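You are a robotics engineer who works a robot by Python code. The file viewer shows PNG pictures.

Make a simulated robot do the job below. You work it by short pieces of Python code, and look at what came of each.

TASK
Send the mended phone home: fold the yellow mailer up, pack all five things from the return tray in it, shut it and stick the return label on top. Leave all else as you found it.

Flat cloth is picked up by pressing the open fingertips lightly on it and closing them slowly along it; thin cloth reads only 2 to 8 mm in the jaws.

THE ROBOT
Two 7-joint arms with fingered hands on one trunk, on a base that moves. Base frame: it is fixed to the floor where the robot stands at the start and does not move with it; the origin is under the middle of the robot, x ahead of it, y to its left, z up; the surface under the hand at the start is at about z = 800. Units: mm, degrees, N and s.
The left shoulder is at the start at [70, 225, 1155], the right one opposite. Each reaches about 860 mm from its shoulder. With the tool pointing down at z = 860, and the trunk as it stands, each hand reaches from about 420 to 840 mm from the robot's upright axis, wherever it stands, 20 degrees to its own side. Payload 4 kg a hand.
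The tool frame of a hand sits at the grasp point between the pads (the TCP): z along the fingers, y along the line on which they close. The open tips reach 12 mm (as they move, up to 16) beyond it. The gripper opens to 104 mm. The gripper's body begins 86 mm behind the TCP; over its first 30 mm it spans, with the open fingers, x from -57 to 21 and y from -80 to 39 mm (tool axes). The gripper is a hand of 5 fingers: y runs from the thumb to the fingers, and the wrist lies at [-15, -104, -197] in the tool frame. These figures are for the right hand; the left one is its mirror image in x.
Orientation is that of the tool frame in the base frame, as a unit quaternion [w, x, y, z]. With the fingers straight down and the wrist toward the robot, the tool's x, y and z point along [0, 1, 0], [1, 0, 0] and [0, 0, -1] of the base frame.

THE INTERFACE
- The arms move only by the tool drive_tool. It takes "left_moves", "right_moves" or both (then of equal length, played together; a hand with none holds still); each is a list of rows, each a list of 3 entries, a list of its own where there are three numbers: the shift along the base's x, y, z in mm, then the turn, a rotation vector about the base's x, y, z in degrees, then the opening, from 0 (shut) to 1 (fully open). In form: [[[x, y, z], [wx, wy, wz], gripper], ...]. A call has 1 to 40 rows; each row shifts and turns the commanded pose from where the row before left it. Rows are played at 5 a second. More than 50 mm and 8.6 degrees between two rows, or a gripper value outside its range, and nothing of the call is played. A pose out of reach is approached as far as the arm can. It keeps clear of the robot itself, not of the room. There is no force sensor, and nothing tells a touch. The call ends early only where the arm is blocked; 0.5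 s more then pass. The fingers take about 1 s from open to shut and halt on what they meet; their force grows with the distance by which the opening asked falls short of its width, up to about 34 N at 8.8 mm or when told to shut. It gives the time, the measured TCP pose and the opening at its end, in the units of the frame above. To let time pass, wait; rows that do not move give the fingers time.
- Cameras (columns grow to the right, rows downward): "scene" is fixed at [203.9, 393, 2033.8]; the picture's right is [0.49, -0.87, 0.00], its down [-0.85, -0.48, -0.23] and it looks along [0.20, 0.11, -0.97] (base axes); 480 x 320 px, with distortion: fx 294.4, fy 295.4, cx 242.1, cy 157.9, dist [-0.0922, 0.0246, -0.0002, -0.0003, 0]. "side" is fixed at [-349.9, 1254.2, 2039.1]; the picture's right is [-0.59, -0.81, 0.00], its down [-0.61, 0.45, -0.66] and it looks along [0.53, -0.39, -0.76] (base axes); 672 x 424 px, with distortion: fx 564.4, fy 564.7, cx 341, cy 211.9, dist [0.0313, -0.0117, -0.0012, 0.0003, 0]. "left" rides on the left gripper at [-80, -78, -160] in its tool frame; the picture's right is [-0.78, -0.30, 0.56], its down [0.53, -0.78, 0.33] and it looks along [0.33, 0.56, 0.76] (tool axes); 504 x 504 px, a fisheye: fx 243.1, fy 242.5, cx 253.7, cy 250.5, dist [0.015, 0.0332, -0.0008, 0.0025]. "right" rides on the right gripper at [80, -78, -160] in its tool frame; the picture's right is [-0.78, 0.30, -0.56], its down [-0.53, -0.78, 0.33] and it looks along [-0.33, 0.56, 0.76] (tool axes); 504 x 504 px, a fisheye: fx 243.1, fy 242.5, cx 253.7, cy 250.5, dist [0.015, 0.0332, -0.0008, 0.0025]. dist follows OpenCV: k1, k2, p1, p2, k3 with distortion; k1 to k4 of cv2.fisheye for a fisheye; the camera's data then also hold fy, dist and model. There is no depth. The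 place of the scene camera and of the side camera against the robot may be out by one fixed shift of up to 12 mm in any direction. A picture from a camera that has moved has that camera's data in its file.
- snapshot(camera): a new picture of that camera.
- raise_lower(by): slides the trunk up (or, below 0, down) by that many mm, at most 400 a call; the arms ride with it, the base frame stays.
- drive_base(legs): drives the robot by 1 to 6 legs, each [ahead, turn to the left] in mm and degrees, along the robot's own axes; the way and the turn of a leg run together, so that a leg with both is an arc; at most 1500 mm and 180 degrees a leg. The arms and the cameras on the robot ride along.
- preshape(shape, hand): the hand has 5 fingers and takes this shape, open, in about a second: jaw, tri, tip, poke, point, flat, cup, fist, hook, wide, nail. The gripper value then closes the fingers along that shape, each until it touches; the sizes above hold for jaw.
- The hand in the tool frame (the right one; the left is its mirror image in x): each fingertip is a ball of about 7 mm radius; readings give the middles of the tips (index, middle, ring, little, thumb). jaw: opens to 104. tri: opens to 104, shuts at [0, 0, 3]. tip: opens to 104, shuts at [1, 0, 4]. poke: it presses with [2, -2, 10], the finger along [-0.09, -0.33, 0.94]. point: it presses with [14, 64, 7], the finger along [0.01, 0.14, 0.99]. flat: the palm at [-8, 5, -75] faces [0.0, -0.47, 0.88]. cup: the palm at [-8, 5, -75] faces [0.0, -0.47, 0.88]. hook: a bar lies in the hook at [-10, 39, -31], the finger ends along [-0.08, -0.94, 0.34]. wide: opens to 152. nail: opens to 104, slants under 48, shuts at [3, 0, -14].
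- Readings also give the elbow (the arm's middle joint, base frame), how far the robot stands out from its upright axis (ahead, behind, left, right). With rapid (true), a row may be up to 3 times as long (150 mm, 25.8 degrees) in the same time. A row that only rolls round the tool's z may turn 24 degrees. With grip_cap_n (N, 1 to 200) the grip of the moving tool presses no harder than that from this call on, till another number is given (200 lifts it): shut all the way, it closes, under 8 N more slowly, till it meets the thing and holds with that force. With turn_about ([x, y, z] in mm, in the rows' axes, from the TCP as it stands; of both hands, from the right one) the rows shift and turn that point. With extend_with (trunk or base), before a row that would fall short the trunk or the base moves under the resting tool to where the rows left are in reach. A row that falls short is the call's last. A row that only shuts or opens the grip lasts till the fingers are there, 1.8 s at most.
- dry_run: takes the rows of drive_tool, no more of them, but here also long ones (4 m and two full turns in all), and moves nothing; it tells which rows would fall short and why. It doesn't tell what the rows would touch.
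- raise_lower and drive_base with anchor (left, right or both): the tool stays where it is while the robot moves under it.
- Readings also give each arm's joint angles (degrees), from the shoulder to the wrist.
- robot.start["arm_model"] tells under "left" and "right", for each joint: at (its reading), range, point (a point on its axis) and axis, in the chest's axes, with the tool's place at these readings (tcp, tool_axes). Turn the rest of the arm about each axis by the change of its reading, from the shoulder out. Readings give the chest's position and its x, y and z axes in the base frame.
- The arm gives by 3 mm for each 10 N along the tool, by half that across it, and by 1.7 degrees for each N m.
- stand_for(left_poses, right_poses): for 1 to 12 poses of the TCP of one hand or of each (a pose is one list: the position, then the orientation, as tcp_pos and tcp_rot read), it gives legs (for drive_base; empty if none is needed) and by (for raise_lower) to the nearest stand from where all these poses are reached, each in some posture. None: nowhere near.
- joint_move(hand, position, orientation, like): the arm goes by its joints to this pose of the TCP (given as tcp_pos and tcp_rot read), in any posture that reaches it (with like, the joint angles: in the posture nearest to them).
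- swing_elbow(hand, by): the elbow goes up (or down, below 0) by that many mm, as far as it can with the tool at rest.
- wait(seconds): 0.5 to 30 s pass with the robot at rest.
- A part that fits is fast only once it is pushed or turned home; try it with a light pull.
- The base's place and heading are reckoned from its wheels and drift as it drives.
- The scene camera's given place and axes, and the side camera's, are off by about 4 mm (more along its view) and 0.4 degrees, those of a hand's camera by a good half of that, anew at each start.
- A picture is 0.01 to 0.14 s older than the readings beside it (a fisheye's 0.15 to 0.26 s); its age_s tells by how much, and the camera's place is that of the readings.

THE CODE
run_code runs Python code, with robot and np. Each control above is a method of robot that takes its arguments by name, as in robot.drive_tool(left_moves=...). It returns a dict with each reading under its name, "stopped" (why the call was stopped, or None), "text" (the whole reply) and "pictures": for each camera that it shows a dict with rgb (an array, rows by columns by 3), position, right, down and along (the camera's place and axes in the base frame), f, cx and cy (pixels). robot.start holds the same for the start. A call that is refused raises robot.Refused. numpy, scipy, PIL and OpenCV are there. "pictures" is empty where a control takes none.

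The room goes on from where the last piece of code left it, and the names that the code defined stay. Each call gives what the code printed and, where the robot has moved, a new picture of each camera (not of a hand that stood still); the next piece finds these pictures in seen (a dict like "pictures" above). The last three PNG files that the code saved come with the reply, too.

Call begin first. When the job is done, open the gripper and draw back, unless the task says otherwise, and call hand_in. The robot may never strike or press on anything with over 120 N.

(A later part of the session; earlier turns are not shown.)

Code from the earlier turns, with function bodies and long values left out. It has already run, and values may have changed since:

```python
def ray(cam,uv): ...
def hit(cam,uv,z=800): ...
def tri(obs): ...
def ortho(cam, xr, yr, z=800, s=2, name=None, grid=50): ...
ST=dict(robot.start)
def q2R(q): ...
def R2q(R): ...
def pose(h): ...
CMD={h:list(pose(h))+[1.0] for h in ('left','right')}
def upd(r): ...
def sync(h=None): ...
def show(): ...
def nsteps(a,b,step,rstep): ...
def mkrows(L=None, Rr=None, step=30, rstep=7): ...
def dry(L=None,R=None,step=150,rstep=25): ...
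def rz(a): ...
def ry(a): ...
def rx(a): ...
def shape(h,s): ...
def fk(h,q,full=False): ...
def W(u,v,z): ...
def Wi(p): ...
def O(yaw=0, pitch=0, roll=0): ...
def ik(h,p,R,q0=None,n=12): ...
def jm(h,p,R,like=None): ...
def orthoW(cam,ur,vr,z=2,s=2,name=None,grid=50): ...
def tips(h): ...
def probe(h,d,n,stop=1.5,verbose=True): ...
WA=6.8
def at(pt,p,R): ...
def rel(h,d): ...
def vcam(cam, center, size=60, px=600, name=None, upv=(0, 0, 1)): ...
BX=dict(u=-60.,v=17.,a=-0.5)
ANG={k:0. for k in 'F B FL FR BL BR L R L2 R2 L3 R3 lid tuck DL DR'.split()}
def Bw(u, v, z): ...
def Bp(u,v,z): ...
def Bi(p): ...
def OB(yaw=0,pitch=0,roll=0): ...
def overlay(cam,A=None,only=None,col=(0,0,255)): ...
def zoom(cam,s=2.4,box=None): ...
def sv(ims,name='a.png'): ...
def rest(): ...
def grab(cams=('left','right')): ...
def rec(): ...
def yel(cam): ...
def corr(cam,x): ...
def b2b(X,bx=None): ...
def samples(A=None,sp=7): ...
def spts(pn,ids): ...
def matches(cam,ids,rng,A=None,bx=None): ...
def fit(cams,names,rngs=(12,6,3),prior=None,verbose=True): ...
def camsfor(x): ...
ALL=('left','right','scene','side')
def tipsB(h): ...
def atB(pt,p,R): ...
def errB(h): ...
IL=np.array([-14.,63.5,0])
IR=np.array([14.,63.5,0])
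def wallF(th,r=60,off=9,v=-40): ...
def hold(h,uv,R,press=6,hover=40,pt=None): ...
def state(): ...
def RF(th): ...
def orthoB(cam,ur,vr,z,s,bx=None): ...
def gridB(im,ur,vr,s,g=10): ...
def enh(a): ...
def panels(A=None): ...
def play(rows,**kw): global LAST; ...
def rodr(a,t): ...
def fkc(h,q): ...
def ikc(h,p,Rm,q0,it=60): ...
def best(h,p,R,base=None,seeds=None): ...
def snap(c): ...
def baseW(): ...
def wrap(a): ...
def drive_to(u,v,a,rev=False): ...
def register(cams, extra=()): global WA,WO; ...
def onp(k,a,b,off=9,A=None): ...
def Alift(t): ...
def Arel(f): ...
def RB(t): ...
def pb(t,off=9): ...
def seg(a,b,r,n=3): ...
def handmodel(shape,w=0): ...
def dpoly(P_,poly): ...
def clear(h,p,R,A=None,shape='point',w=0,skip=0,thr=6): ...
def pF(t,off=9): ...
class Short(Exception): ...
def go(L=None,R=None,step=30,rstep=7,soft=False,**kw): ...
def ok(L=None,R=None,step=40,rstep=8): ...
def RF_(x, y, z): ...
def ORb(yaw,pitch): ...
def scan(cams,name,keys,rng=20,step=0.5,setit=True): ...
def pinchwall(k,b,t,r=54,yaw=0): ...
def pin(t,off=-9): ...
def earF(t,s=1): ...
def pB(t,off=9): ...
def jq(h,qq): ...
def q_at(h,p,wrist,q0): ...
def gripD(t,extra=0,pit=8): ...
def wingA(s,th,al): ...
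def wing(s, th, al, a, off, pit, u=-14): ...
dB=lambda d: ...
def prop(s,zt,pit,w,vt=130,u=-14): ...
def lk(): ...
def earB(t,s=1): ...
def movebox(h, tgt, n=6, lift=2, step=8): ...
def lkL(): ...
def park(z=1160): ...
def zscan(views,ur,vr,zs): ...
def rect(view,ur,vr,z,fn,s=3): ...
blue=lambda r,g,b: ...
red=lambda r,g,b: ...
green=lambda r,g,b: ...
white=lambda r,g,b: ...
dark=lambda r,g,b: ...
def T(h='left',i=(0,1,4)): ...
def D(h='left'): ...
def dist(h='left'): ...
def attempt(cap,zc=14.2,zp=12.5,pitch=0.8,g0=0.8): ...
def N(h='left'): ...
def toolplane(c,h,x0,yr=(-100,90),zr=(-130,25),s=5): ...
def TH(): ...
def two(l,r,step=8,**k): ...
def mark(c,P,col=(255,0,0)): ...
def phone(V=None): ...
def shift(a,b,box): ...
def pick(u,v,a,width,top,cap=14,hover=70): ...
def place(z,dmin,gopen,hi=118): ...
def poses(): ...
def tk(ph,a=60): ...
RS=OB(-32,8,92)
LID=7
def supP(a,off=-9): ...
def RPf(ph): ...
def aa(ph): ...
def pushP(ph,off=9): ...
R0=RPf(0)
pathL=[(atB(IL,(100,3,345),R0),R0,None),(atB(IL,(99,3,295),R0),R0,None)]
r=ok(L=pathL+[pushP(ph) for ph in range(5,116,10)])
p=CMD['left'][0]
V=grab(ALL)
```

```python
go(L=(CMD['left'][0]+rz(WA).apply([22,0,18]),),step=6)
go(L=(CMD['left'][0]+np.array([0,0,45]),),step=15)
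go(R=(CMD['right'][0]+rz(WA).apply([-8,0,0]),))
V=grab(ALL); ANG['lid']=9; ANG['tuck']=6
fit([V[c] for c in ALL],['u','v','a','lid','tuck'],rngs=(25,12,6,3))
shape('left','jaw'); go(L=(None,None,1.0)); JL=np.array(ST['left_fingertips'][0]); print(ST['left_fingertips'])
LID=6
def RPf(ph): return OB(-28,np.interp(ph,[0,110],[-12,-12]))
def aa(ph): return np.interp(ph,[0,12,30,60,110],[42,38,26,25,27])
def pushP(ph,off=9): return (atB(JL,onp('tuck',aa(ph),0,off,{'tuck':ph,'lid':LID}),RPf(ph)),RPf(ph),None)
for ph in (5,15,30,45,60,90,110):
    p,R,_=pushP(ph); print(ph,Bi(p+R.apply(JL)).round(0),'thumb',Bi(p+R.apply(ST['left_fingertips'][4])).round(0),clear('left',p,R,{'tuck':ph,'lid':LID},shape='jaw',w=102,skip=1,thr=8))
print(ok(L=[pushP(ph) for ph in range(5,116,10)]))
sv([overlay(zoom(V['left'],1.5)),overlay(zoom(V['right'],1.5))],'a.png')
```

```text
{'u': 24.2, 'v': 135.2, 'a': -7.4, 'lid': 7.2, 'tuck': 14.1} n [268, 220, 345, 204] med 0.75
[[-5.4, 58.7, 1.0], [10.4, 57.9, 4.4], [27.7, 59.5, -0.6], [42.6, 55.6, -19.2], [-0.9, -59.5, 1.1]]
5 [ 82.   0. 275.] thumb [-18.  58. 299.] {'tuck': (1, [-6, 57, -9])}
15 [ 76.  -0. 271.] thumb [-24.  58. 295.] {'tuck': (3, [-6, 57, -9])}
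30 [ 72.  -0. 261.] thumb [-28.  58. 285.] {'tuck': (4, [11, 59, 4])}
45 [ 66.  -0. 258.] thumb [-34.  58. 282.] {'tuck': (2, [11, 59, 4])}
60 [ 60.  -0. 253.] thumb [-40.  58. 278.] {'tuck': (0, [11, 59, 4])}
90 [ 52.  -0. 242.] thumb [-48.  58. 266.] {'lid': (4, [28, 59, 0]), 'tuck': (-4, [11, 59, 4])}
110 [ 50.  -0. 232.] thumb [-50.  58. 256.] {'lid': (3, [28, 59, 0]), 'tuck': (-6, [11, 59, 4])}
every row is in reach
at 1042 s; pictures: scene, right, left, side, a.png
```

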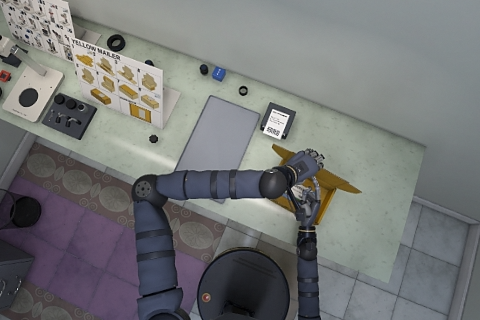

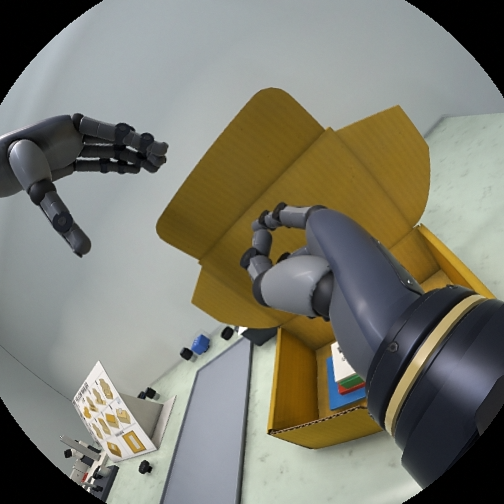

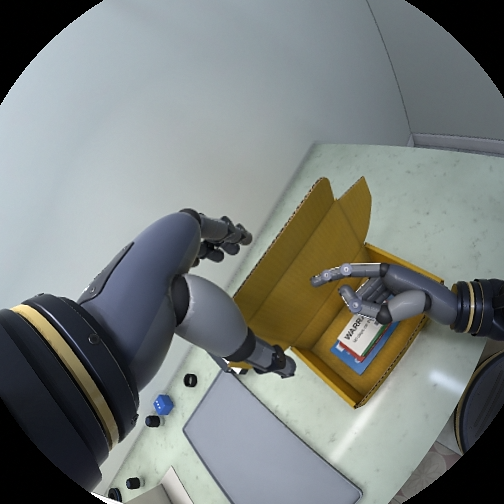

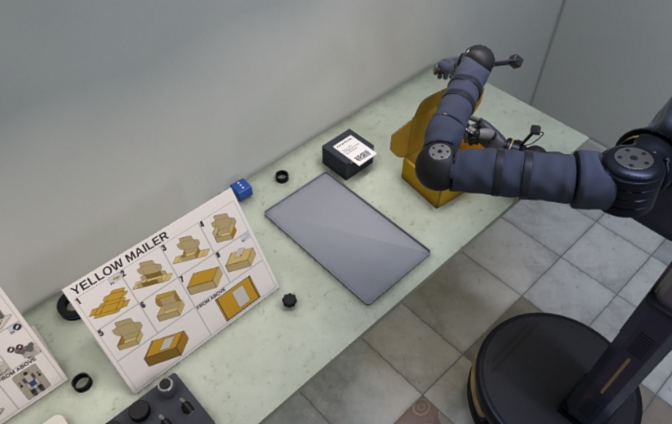

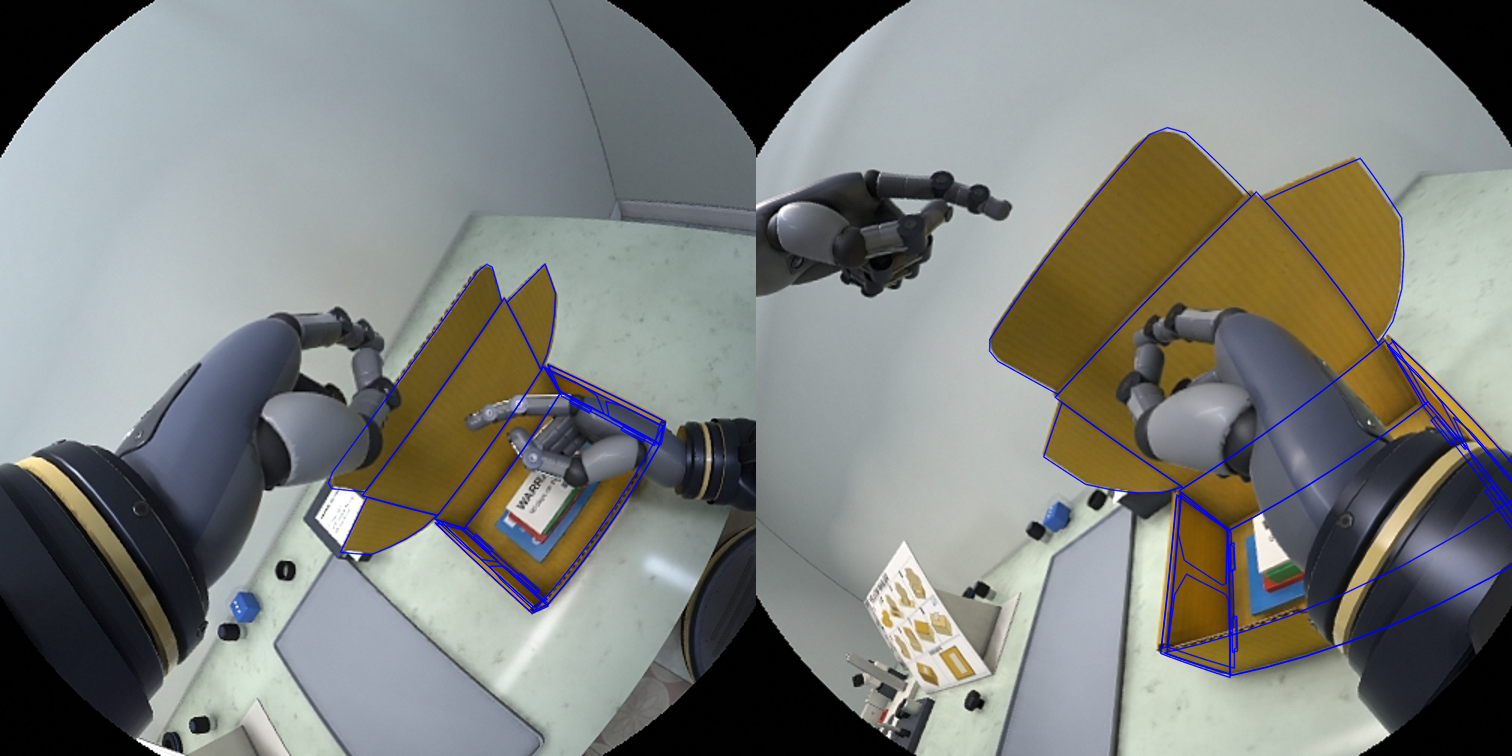

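```python
RS=OB(-27,8,92); LID=6.5
JM=np.array([10.4,58,4.4]); JX=(JL+JM)/2
def RPf(ph): return OB(-14,-12)
def pushP(ph,off=9.5,a=None): return (atB(JX,onp('tuck',a or aa(ph),0,off,{'tuck':ph,'lid':LID}),RPf(ph)),RPf(ph),None)
R0=RPf(0)
pathL=[(atB(JX,(92,0,335),R0),R0,None),(atB(JX,(90,0,275),R0),R0,None)]
print([clear('left',p,R,shape='jaw',w=102,thr=8) for p,R,_ in pathL],[clear('left',*pushP(ph)[:2],{'tuck':ph,'lid':LID},shape='jaw',w=102,thr=3) for ph in (15,30,45,60,90,110)])
r=ok(L=pathL+[pushP(ph) for ph in range(15,116,10)]); print(r); assert r.startswith('every')
go(R=[supP(145,-25),supP(145,-10)],step=10); go(L=pathL,step=20)
state()
for ph in (15,30,40,50):
    go(L=pushP(ph),step=5); state()
V=grab(ALL); ANG['tuck']=44
fit([V[c] for c in ALL],['u','v','a','lid','tuck'],rngs=(20,12,6,3))
sv([overlay(zoom(V['left'],1.5)),overlay(zoom(V['right'],1.5))],'a.png')
```

```text
[{}, {}] [{'tuck': (-2, [-6, 59, 3])}, {'tuck': (-1, [-6, 59, 3])}, {'tuck': (-1, [-6, 59, 3])}, {'tuck': (-1, [-6, 59, 3])}, {'tuck': (-2, [11, 59, 4])}, {'tuck': (-2, [11, 59, 4])}]
every row is in reach
L [ 0.5 -2.8  0.1] [ 89.4 -10.5 276.8] R [2.1 0.8 1.8] [ 68.7   1.6 226.3]
L [ 0.8 -1.2 -0.2] [ 74.7  -9.  272.3] R [0.9 1.2 1.5] [ 66.8   2.1 226.6]
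L [ 0.4 -2.5  2.5] [ 69.3 -11.1 263. ] R [-0.   0.3  0.5] [ 65.4   0.8 225.2]
L [ 1.6 -0.2  2.9] [ 67.9  -8.5 263.6] R [-1.2 -0.2  0.6] [ 63.7   1.6 224.4]
L [ 1.4 -0.6  3.5] [ 65.8  -9.1 261.3] R [-1.6 -0.1  0.4] [ 62.7   0.8 225.1]
{'u': 24.5, 'v': 133.2, 'a': -7.4, 'lid': 9.0, 'tuck': 23.7} n [173, 162, 343, 220] med 0.92
at 1051 s; pictures: scene, right, left, side, a.png
```

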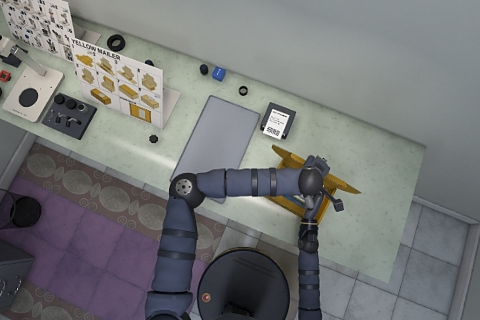

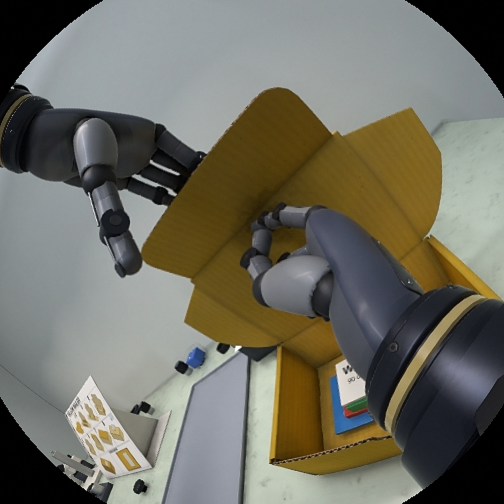

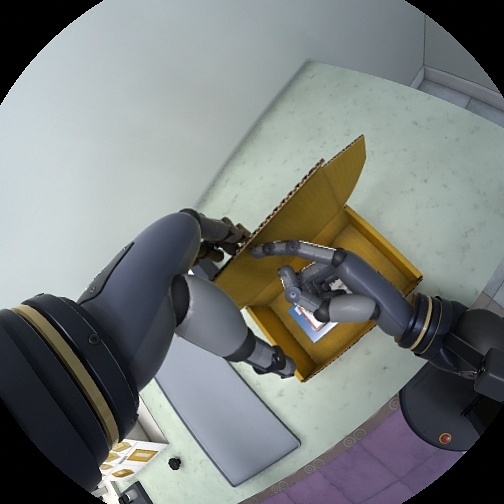

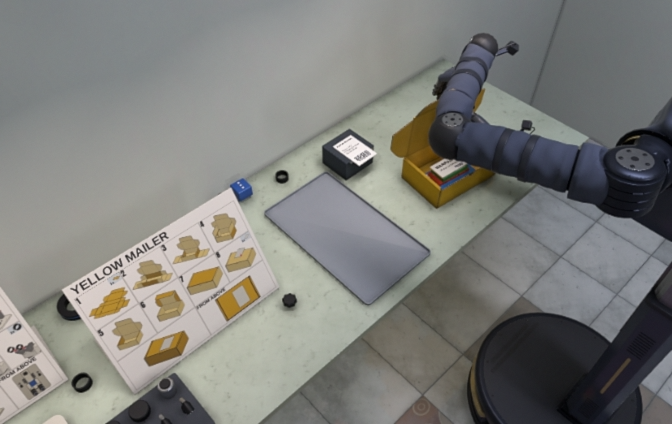

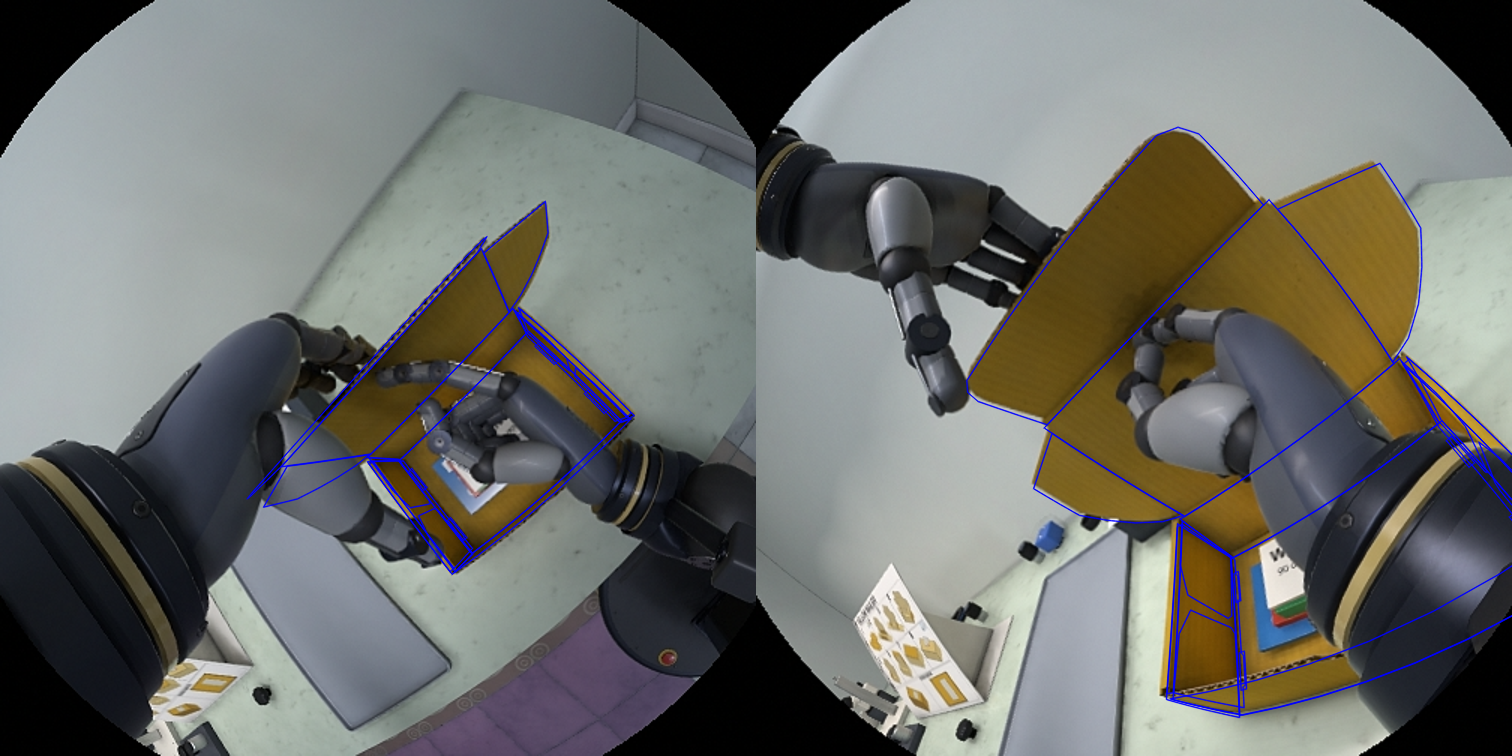

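```python
def look(names=('u','v','a','lid','tuck'),cams=ALL,rngs=(20,12,6,3),show_=False,guess=None):
    global V
    V=grab(cams)
    if guess: ANG.update(guess)
    fit([V[c] for c in cams],list(names),rngs=rngs)
    if show_: sv([overlay(zoom(V['left'],1.5)),overlay(zoom(V['right'],1.5))],'a.png')
B0=dict(BX)
go(R=supP(145,-7),L=pushP(50,3,30),step=4); state(); look(guess={'tuck':38})
if abs(BX['u']-B0['u'])<6:
    BX.update(B0)
    go(L=pushP(65,2,32),step=4); state(); look(guess={'tuck':ANG['tuck']+16},show_=True)
else: look(show_=True)
```

```text
L [ 3.2 -1.4  2.1] [ 56.6  -9.1 257.9] R [-0.5  0.9 -2.4] [ 67.4   1.1 221. ]
{'u': 52.6, 'v': 135.0, 'a': -14.8, 'lid': 18.1, 'tuck': 29.1} n [227, 199, 340, 257] med 1.05
{'u': 53.0, 'v': 134.7, 'a': -15.2, 'lid': 17.7, 'tuck': 31.0} n [222, 197, 334, 255] med 1.07
at 1056 s; pictures: scene, right, left, side, a.png
```

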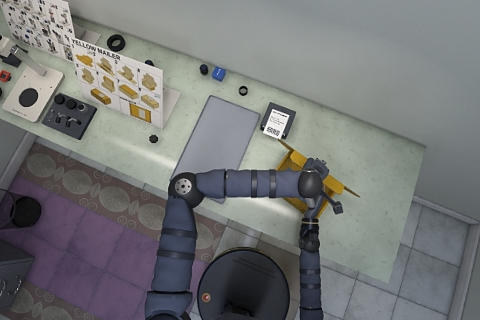

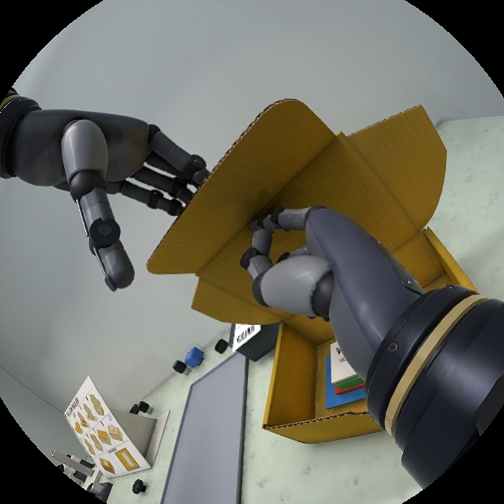

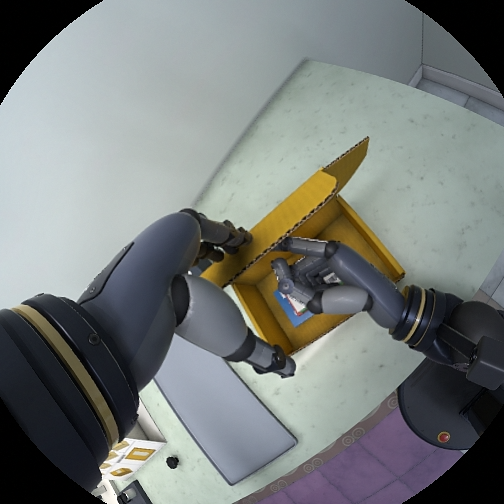

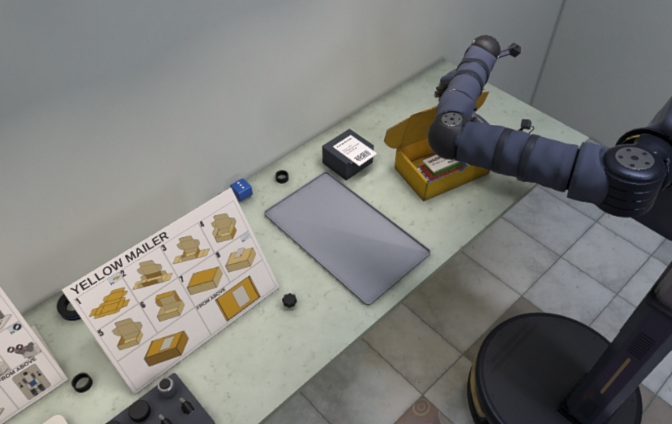

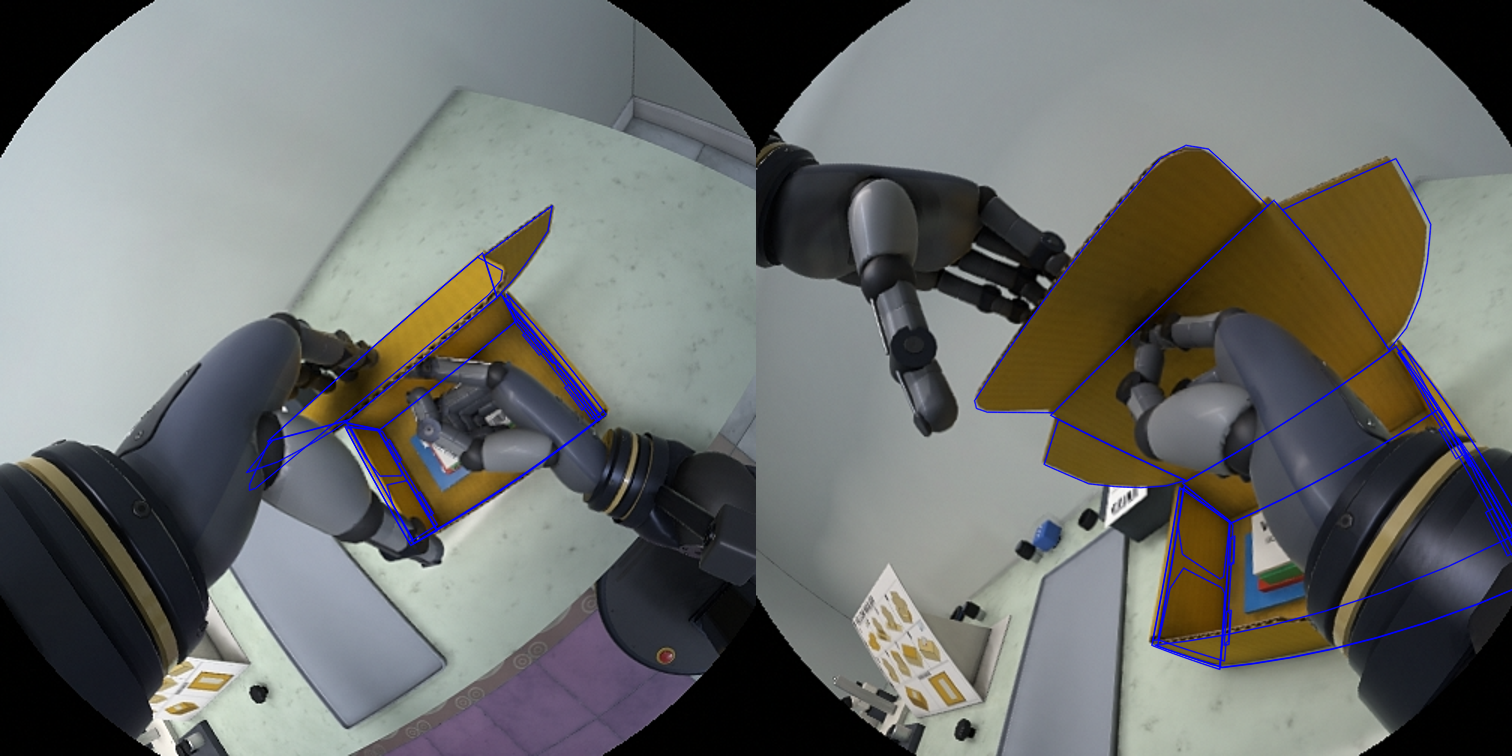

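```python
d=rz(WA+BX['a']).apply
go(L=(CMD['left'][0]+d([22,0,14]),),step=6)
go(L=(CMD['left'][0]+np.array([0,0,70]),),R=(CMD['right'][0]+d([-30,0,-5]),),step=15)
go(L=(W(-20,250,370),O(-35,10),0.3),R=(atB(IR,(-30,-70,215),OB(0,15,55)),OB(0,15,55),None))
go(R=(Bp(-30,-130,200),OB(60,10),None))
sync()
look(('u','v','a','lid','tuck','DL','DR'),guess={'lid':9,'tuck':16},show_=True); show()
```

```text
{'u': 53.1, 'v': 132.8, 'a': -15.2, 'lid': 7.6, 'tuck': 20.7, 'DL': -0.1, 'DR': -1.9} n [307, 293, 423, 213] med 0.63
left [ 389.4  360.3 1170.1] err [-0.1 -0.1  0. ] rot err 0.0 w 31.2 jaw J [ 84.  53. -76. 121.  64. -60.  38.] elb [ 105.  694. 1295.]
right [429.3 132.2 999.7] err [-0.1  0.2 -0.7] rot err 0.0 w 96.1 point J [ 34.  42. -42. 110.  53. -58.   2.] elb [ 161. -220. 1106.]
t 1065.5 base [-114.4, 181.1, 7.2] chest [-115.2, 181.9, 1308.9]
at 1066 s; pictures: scene, right, left, side, a.png
```

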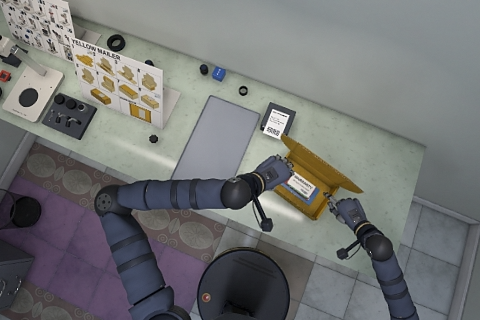

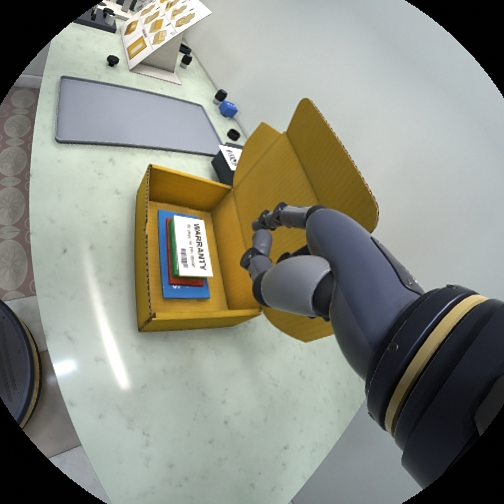

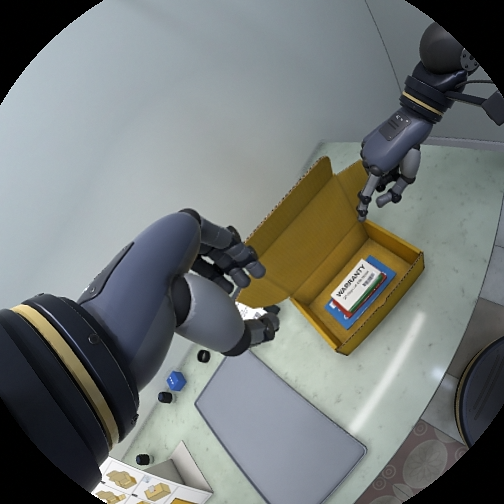

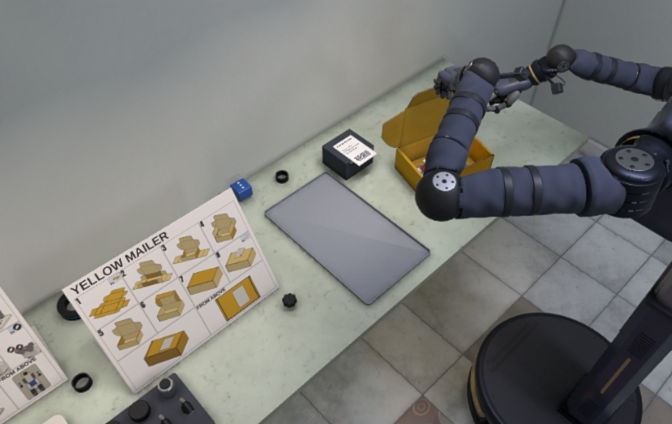

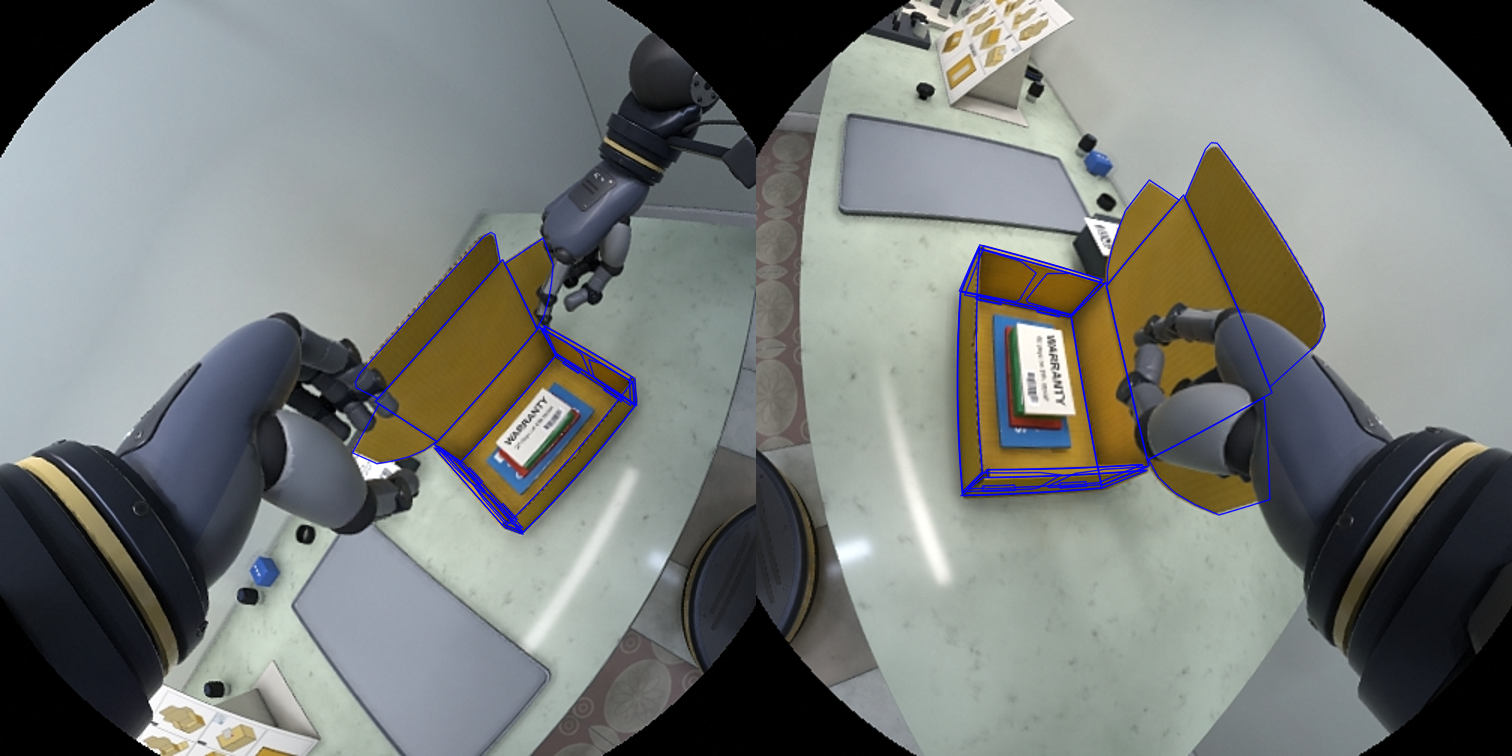

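```python
Rw=OB(-85,5)
wp=[(Bp(-40,117,140),Rw,0.3),(Bp(-32,117,100),Rw,None),(Bp(-32,117,50),Rw,None)]
print(ok(L=wp),[clear('left',p,R,shape='jaw',w=31,thr=6) for p,R,_ in wp])
go(L=wp,step=25)
state(); print(tipsB('left').round(0).tolist())
go(L=(None,None,0.0),grip_cap_n=20); upd(robot.wait(seconds=0.6))
print(ST['left_width'],tipsB('left').round(0).tolist())
look(show_=True)
```

```text
every row is in reach [{}, {}, {'L3': (5, [43, 23, -15])}]
L [-1.4 -0.8 -0.1] [-37.6  91.9  47.3] R [ 0.3  0.1 -0.8] [-10.7 -68.5 210.3]
[[-38.0, 92.0, 47.0], [-20.0, 94.0, 48.0], [-5.0, 95.0, 52.0], [11.0, 95.0, 64.0], [-35.0, 138.0, 45.0]]
4.5 [[-39.0, 110.0, 46.0], [-22.0, 110.0, 46.0], [-5.0, 110.0, 50.0], [9.0, 110.0, 63.0], [-35.0, 130.0, 47.0]]
{'u': 53.6, 'v': 134.1, 'a': -14.8, 'lid': 7.2, 'tuck': 21.6} n [244, 255, 513, 261] med 0.62
at 1071 s; pictures: scene, left, side, a.png
```

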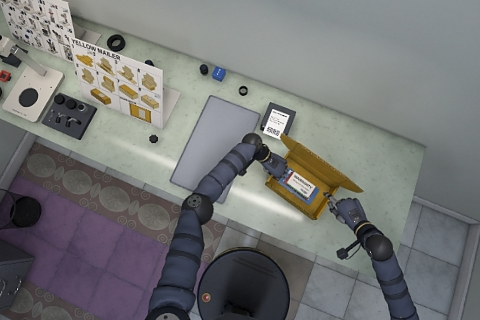

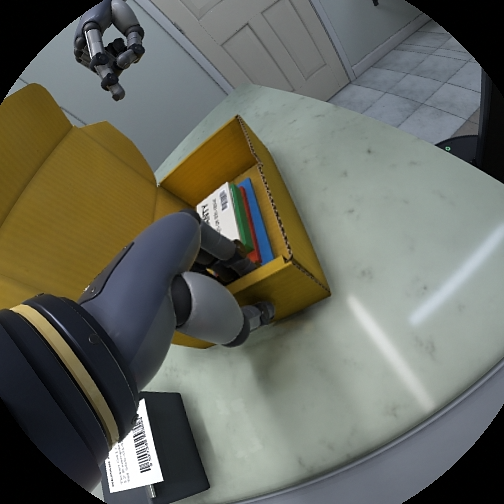

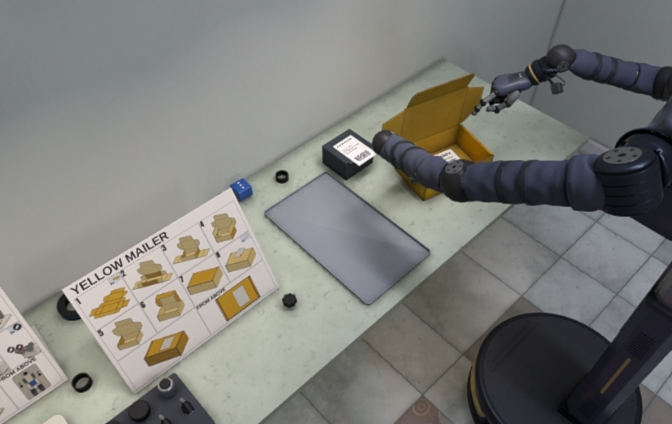

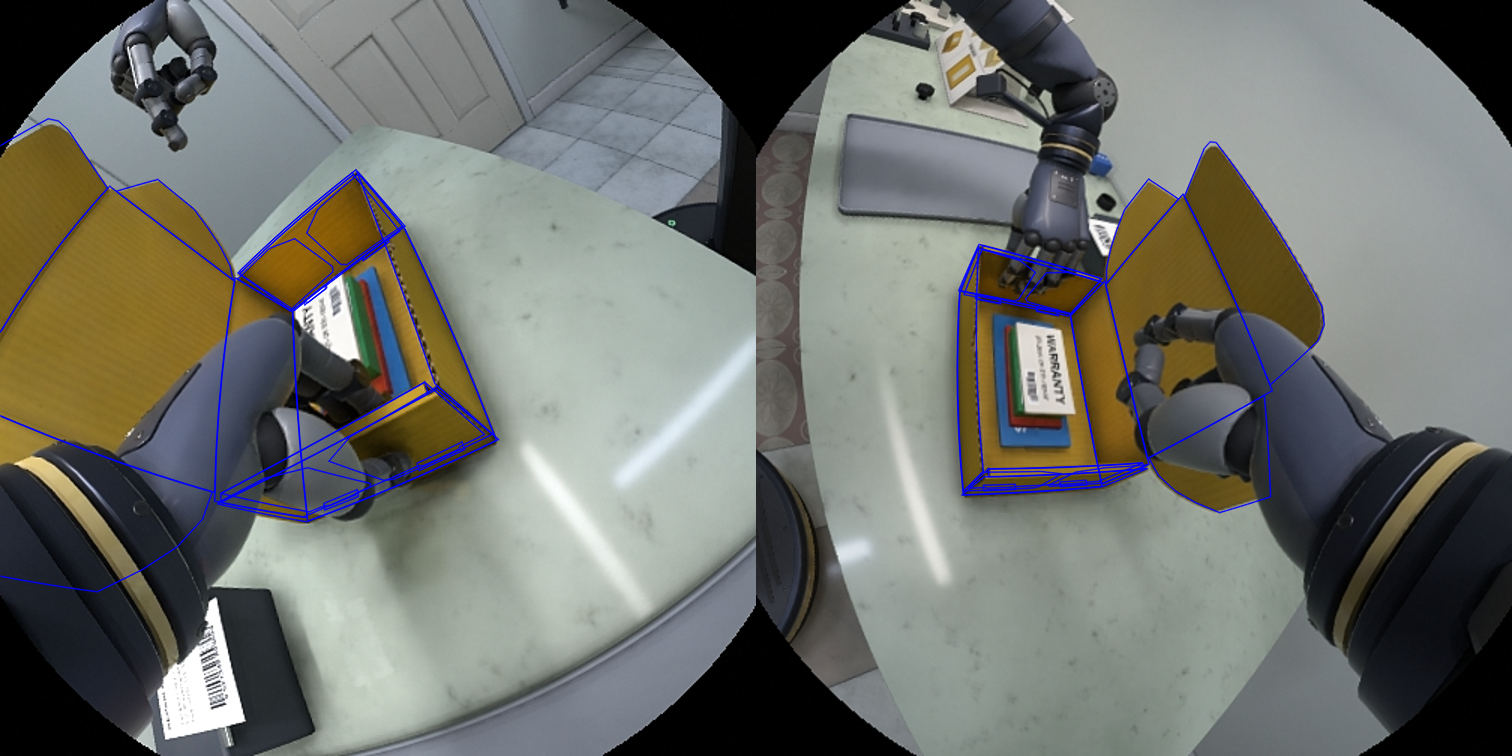

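```python
go(R=(W(-110,-30,270),O(40,15),None)); sync('right')
shape('right','jaw'); go(R=(None,None,0.3))
movebox('left',(0,132,0),lift=0)
go(L=(CMD['left'][0]-np.array([0,0,3]),))
look(('u','v','a','lid','tuck','DL','DR'),show_=True); state(); print(ST['left_width'])
```

```text
every row is in reach
{'u': 17.0, 'v': 136.5, 'a': 9.1, 'lid': 4.8, 'tuck': 23.4, 'DL': 1.1, 'DR': -1.0} n [274, 321, 505, 327] med 0.63
L [-0.2  0.   3.4] [-35.4 110.5  46.7] R [-0.2 -1.8  2. ] [-135.6 -127.1  270.9]
4.1
at 1080 s; pictures: scene, right, left, side, a.png
```

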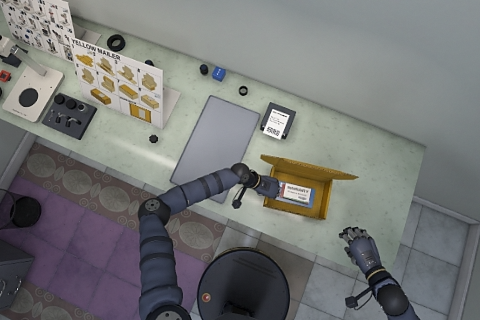

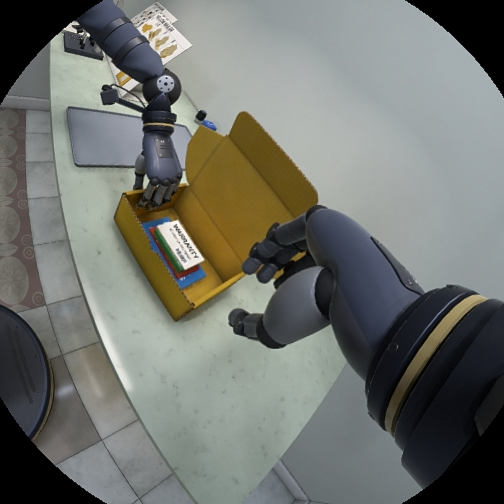

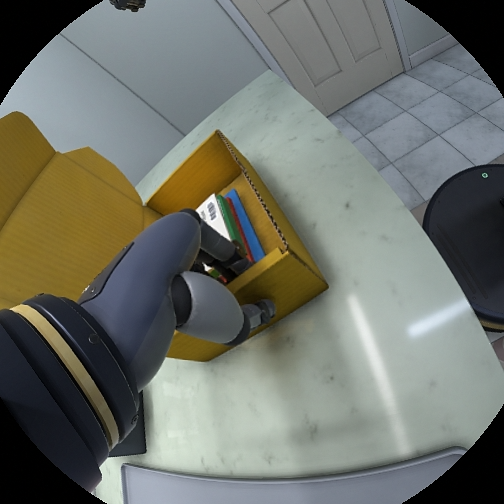

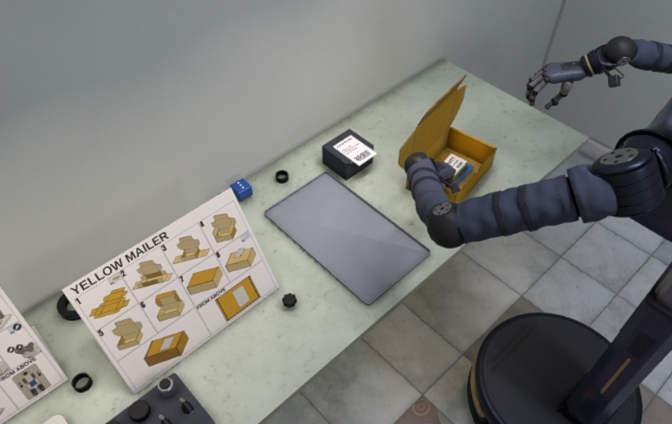

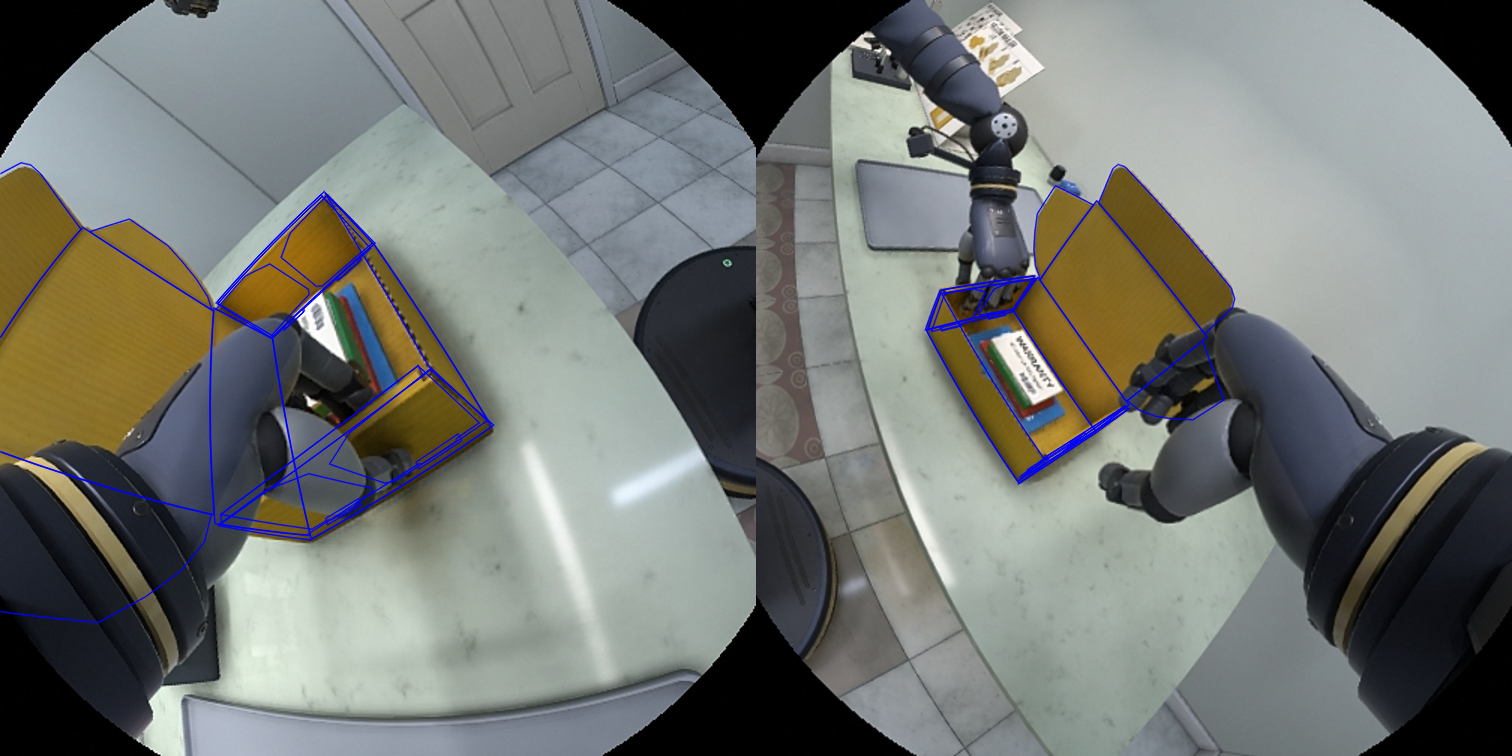

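```python
go(L=(CMD['left'][0]-np.array([0,0,3]),),grip_cap_n=32); state()
shape('right','tri'); go(R=(None,None,0.25))
def tkP(ph,lid=0,a=60,b=20,pitch=None,out=0,g=None):
    pit=pitch if pitch is not None else np.interp(ph,[20,60,112],[26,60,84])
    R=OB(0,pit,22); P=onp('tuck',a+out,b,0,{'tuck':ph,'lid':lid})
    return (atB(np.array([0,0,3.]),P,R),R,g)
t0,l0=ANG['tuck'],ANG['lid']
pre=[(Bp(-20,-40,340),OB(10,25,15),None),tkP(t0,l0,out=45),tkP(t0,l0)]
arc=[tkP(ph,np.interp(ph,[25,50],[l0,0])) for ph in range(30,116,7)]
print(ok(R=pre+arc))
for w,ph in zip(arc,range(30,116,7)):
    p,R,_=w
    print(ph,'wrist',Bi(p+R.apply([-15,-104,-197])).round(0),'cam',Bi(p+R.apply([80,-78,-160])).round(0),clear('right',p,R,{'tuck':ph,'lid':0},shape='jaw',w=3,thr=10))
p,R=pose('left'); print('Lcam',Bi(p+R.apply([-80,-78,-160])).round(0),'Lwrist',Bi(p+R.apply([15,-104,-197])).round(0),'elbow',Bi(np.array(ST['left_elbow'])).round(0),'knuck',Bi(p+R.apply([0,30,-80])).round(0))
```

```text
L [ 1.  -1.1  5.1] [-35.4 109.5  45.7] R [-0.  -0.4  1.9] [-135.4 -125.7  270.8]
every row is in reach
30 wrist [-134.  -69.  375.] cam [-113.   33.  391.] {'tuck': (-7, [-28, 9, 0])}
37 wrist [-143.  -69.  352.] cam [-124.   33.  370.] {'tuck': (-8, [6, 9, 3])}
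44 wrist [-150.  -69.  327.] cam [-133.   33.  347.] {'tuck': (-4, [6, 9, 3])}
51 wrist [-156.  -69.  302.] cam [-141.   33.  323.] {'tuck': (-1, [0, -9, 2])}
58 wrist [-162.  -69.  275.] cam [-149.   33.  298.] {'tuck': (-1, [0, -9, 2])}
65 wrist [-166.  -69.  254.] cam [-155.   33.  278.] {'tuck': (-1, [0, -9, 2])}
72 wrist [-168.  -69.  236.] cam [-159.   33.  260.] {'tuck': (-1, [0, -9, 2])}
79 wrist [-169.  -69.  217.] cam [-161.   33.  242.] {'tuck': (-1, [0, -9, 2])}
86 wrist [-168.  -69.  198.] cam [-162.   33.  224.] {'tuck': (-1, [-28, 9, 0])}
93 wrist [-166.  -69.  180.] cam [-161.   33.  205.] {'tuck': (-2, [-28, 9, 0])}
100 wrist [-162.  -69.  161.] cam [-158.   33.  187.] {'tuck': (-3, [-28, 9, 0])}
107 wrist [-157.  -69.  143.] cam [-155.   33.  169.] {'tuck': (-3, [-28, 9, 0])}
114 wrist [-152.  -69.  128.] cam [-150.   33.  154.] {'tuck': (-4, [-28, 9, 0])}
Lcam [-101.  215.  202.] Lwrist [ -3. 235. 236.] elbow [-204.  450.  348.] knuck [-31.  93. 131.]
at 1084 s; pictures: scene, right, side
```

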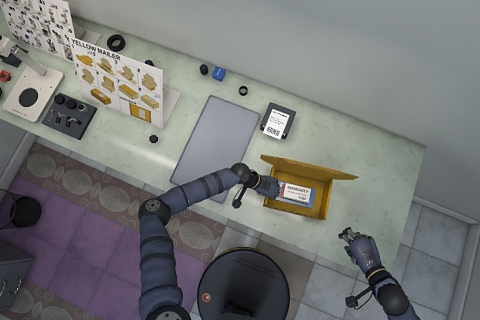

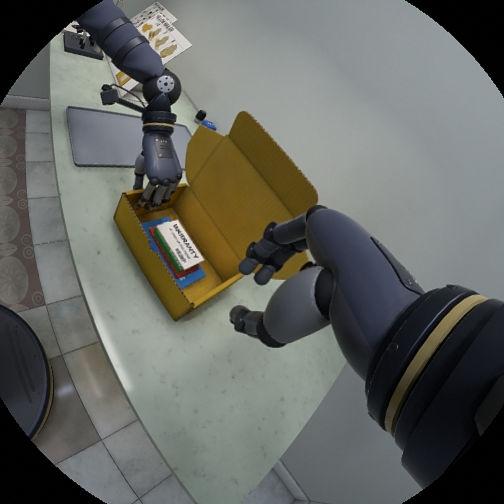

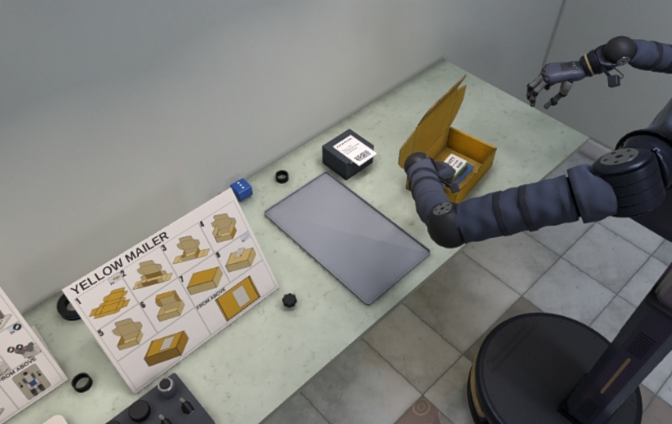

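```python
go(R=pre[:2]); go(R=pre[2],step=10); state()
go(R=(None,None,0.0),grip_cap_n=28); upd(robot.wait(seconds=0.5))
print(ST['right_width'],ST['right_fingertips'])
go(R=arc[:5],step=6,rstep=4); state()
look(guess={'tuck':56,'lid':1},show_=True); print(ST['right_width'],ST['right_fingertips'])
```

```text
L [ 0.4 -1.3  4.9] [-36.3 108.5  45.3] R [ 0.7 -1.3 -0.1] [ 73.2  27.7 300. ]
0.0 [[8.7, 4.0, 4.3], [-8.8, 3.5, 3.7], [-25.6, -6.6, -61.1], [-35.7, -8.6, -65.9], [0.4, -7.9, 3.3]]
L [-0.4  0.3  4.7] [-35.5 110.6  45.7] R [-0.9 -0.1  8.3] [ 44.1  29.2 282. ]
{'u': 17.5, 'v': 137.8, 'a': 9.2, 'lid': 4.0, 'tuck': 46.5} n [294, 69, 328, 277] med 0.53
0.0 [[9.8, 3.8, 3.6], [-8.8, 3.5, 3.7], [-25.2, -4.0, -64.6], [-37.2, -6.9, -71.6], [1.5, -6.7, 1.6]]
at 1093 s; pictures: scene, right, side, a.png
```

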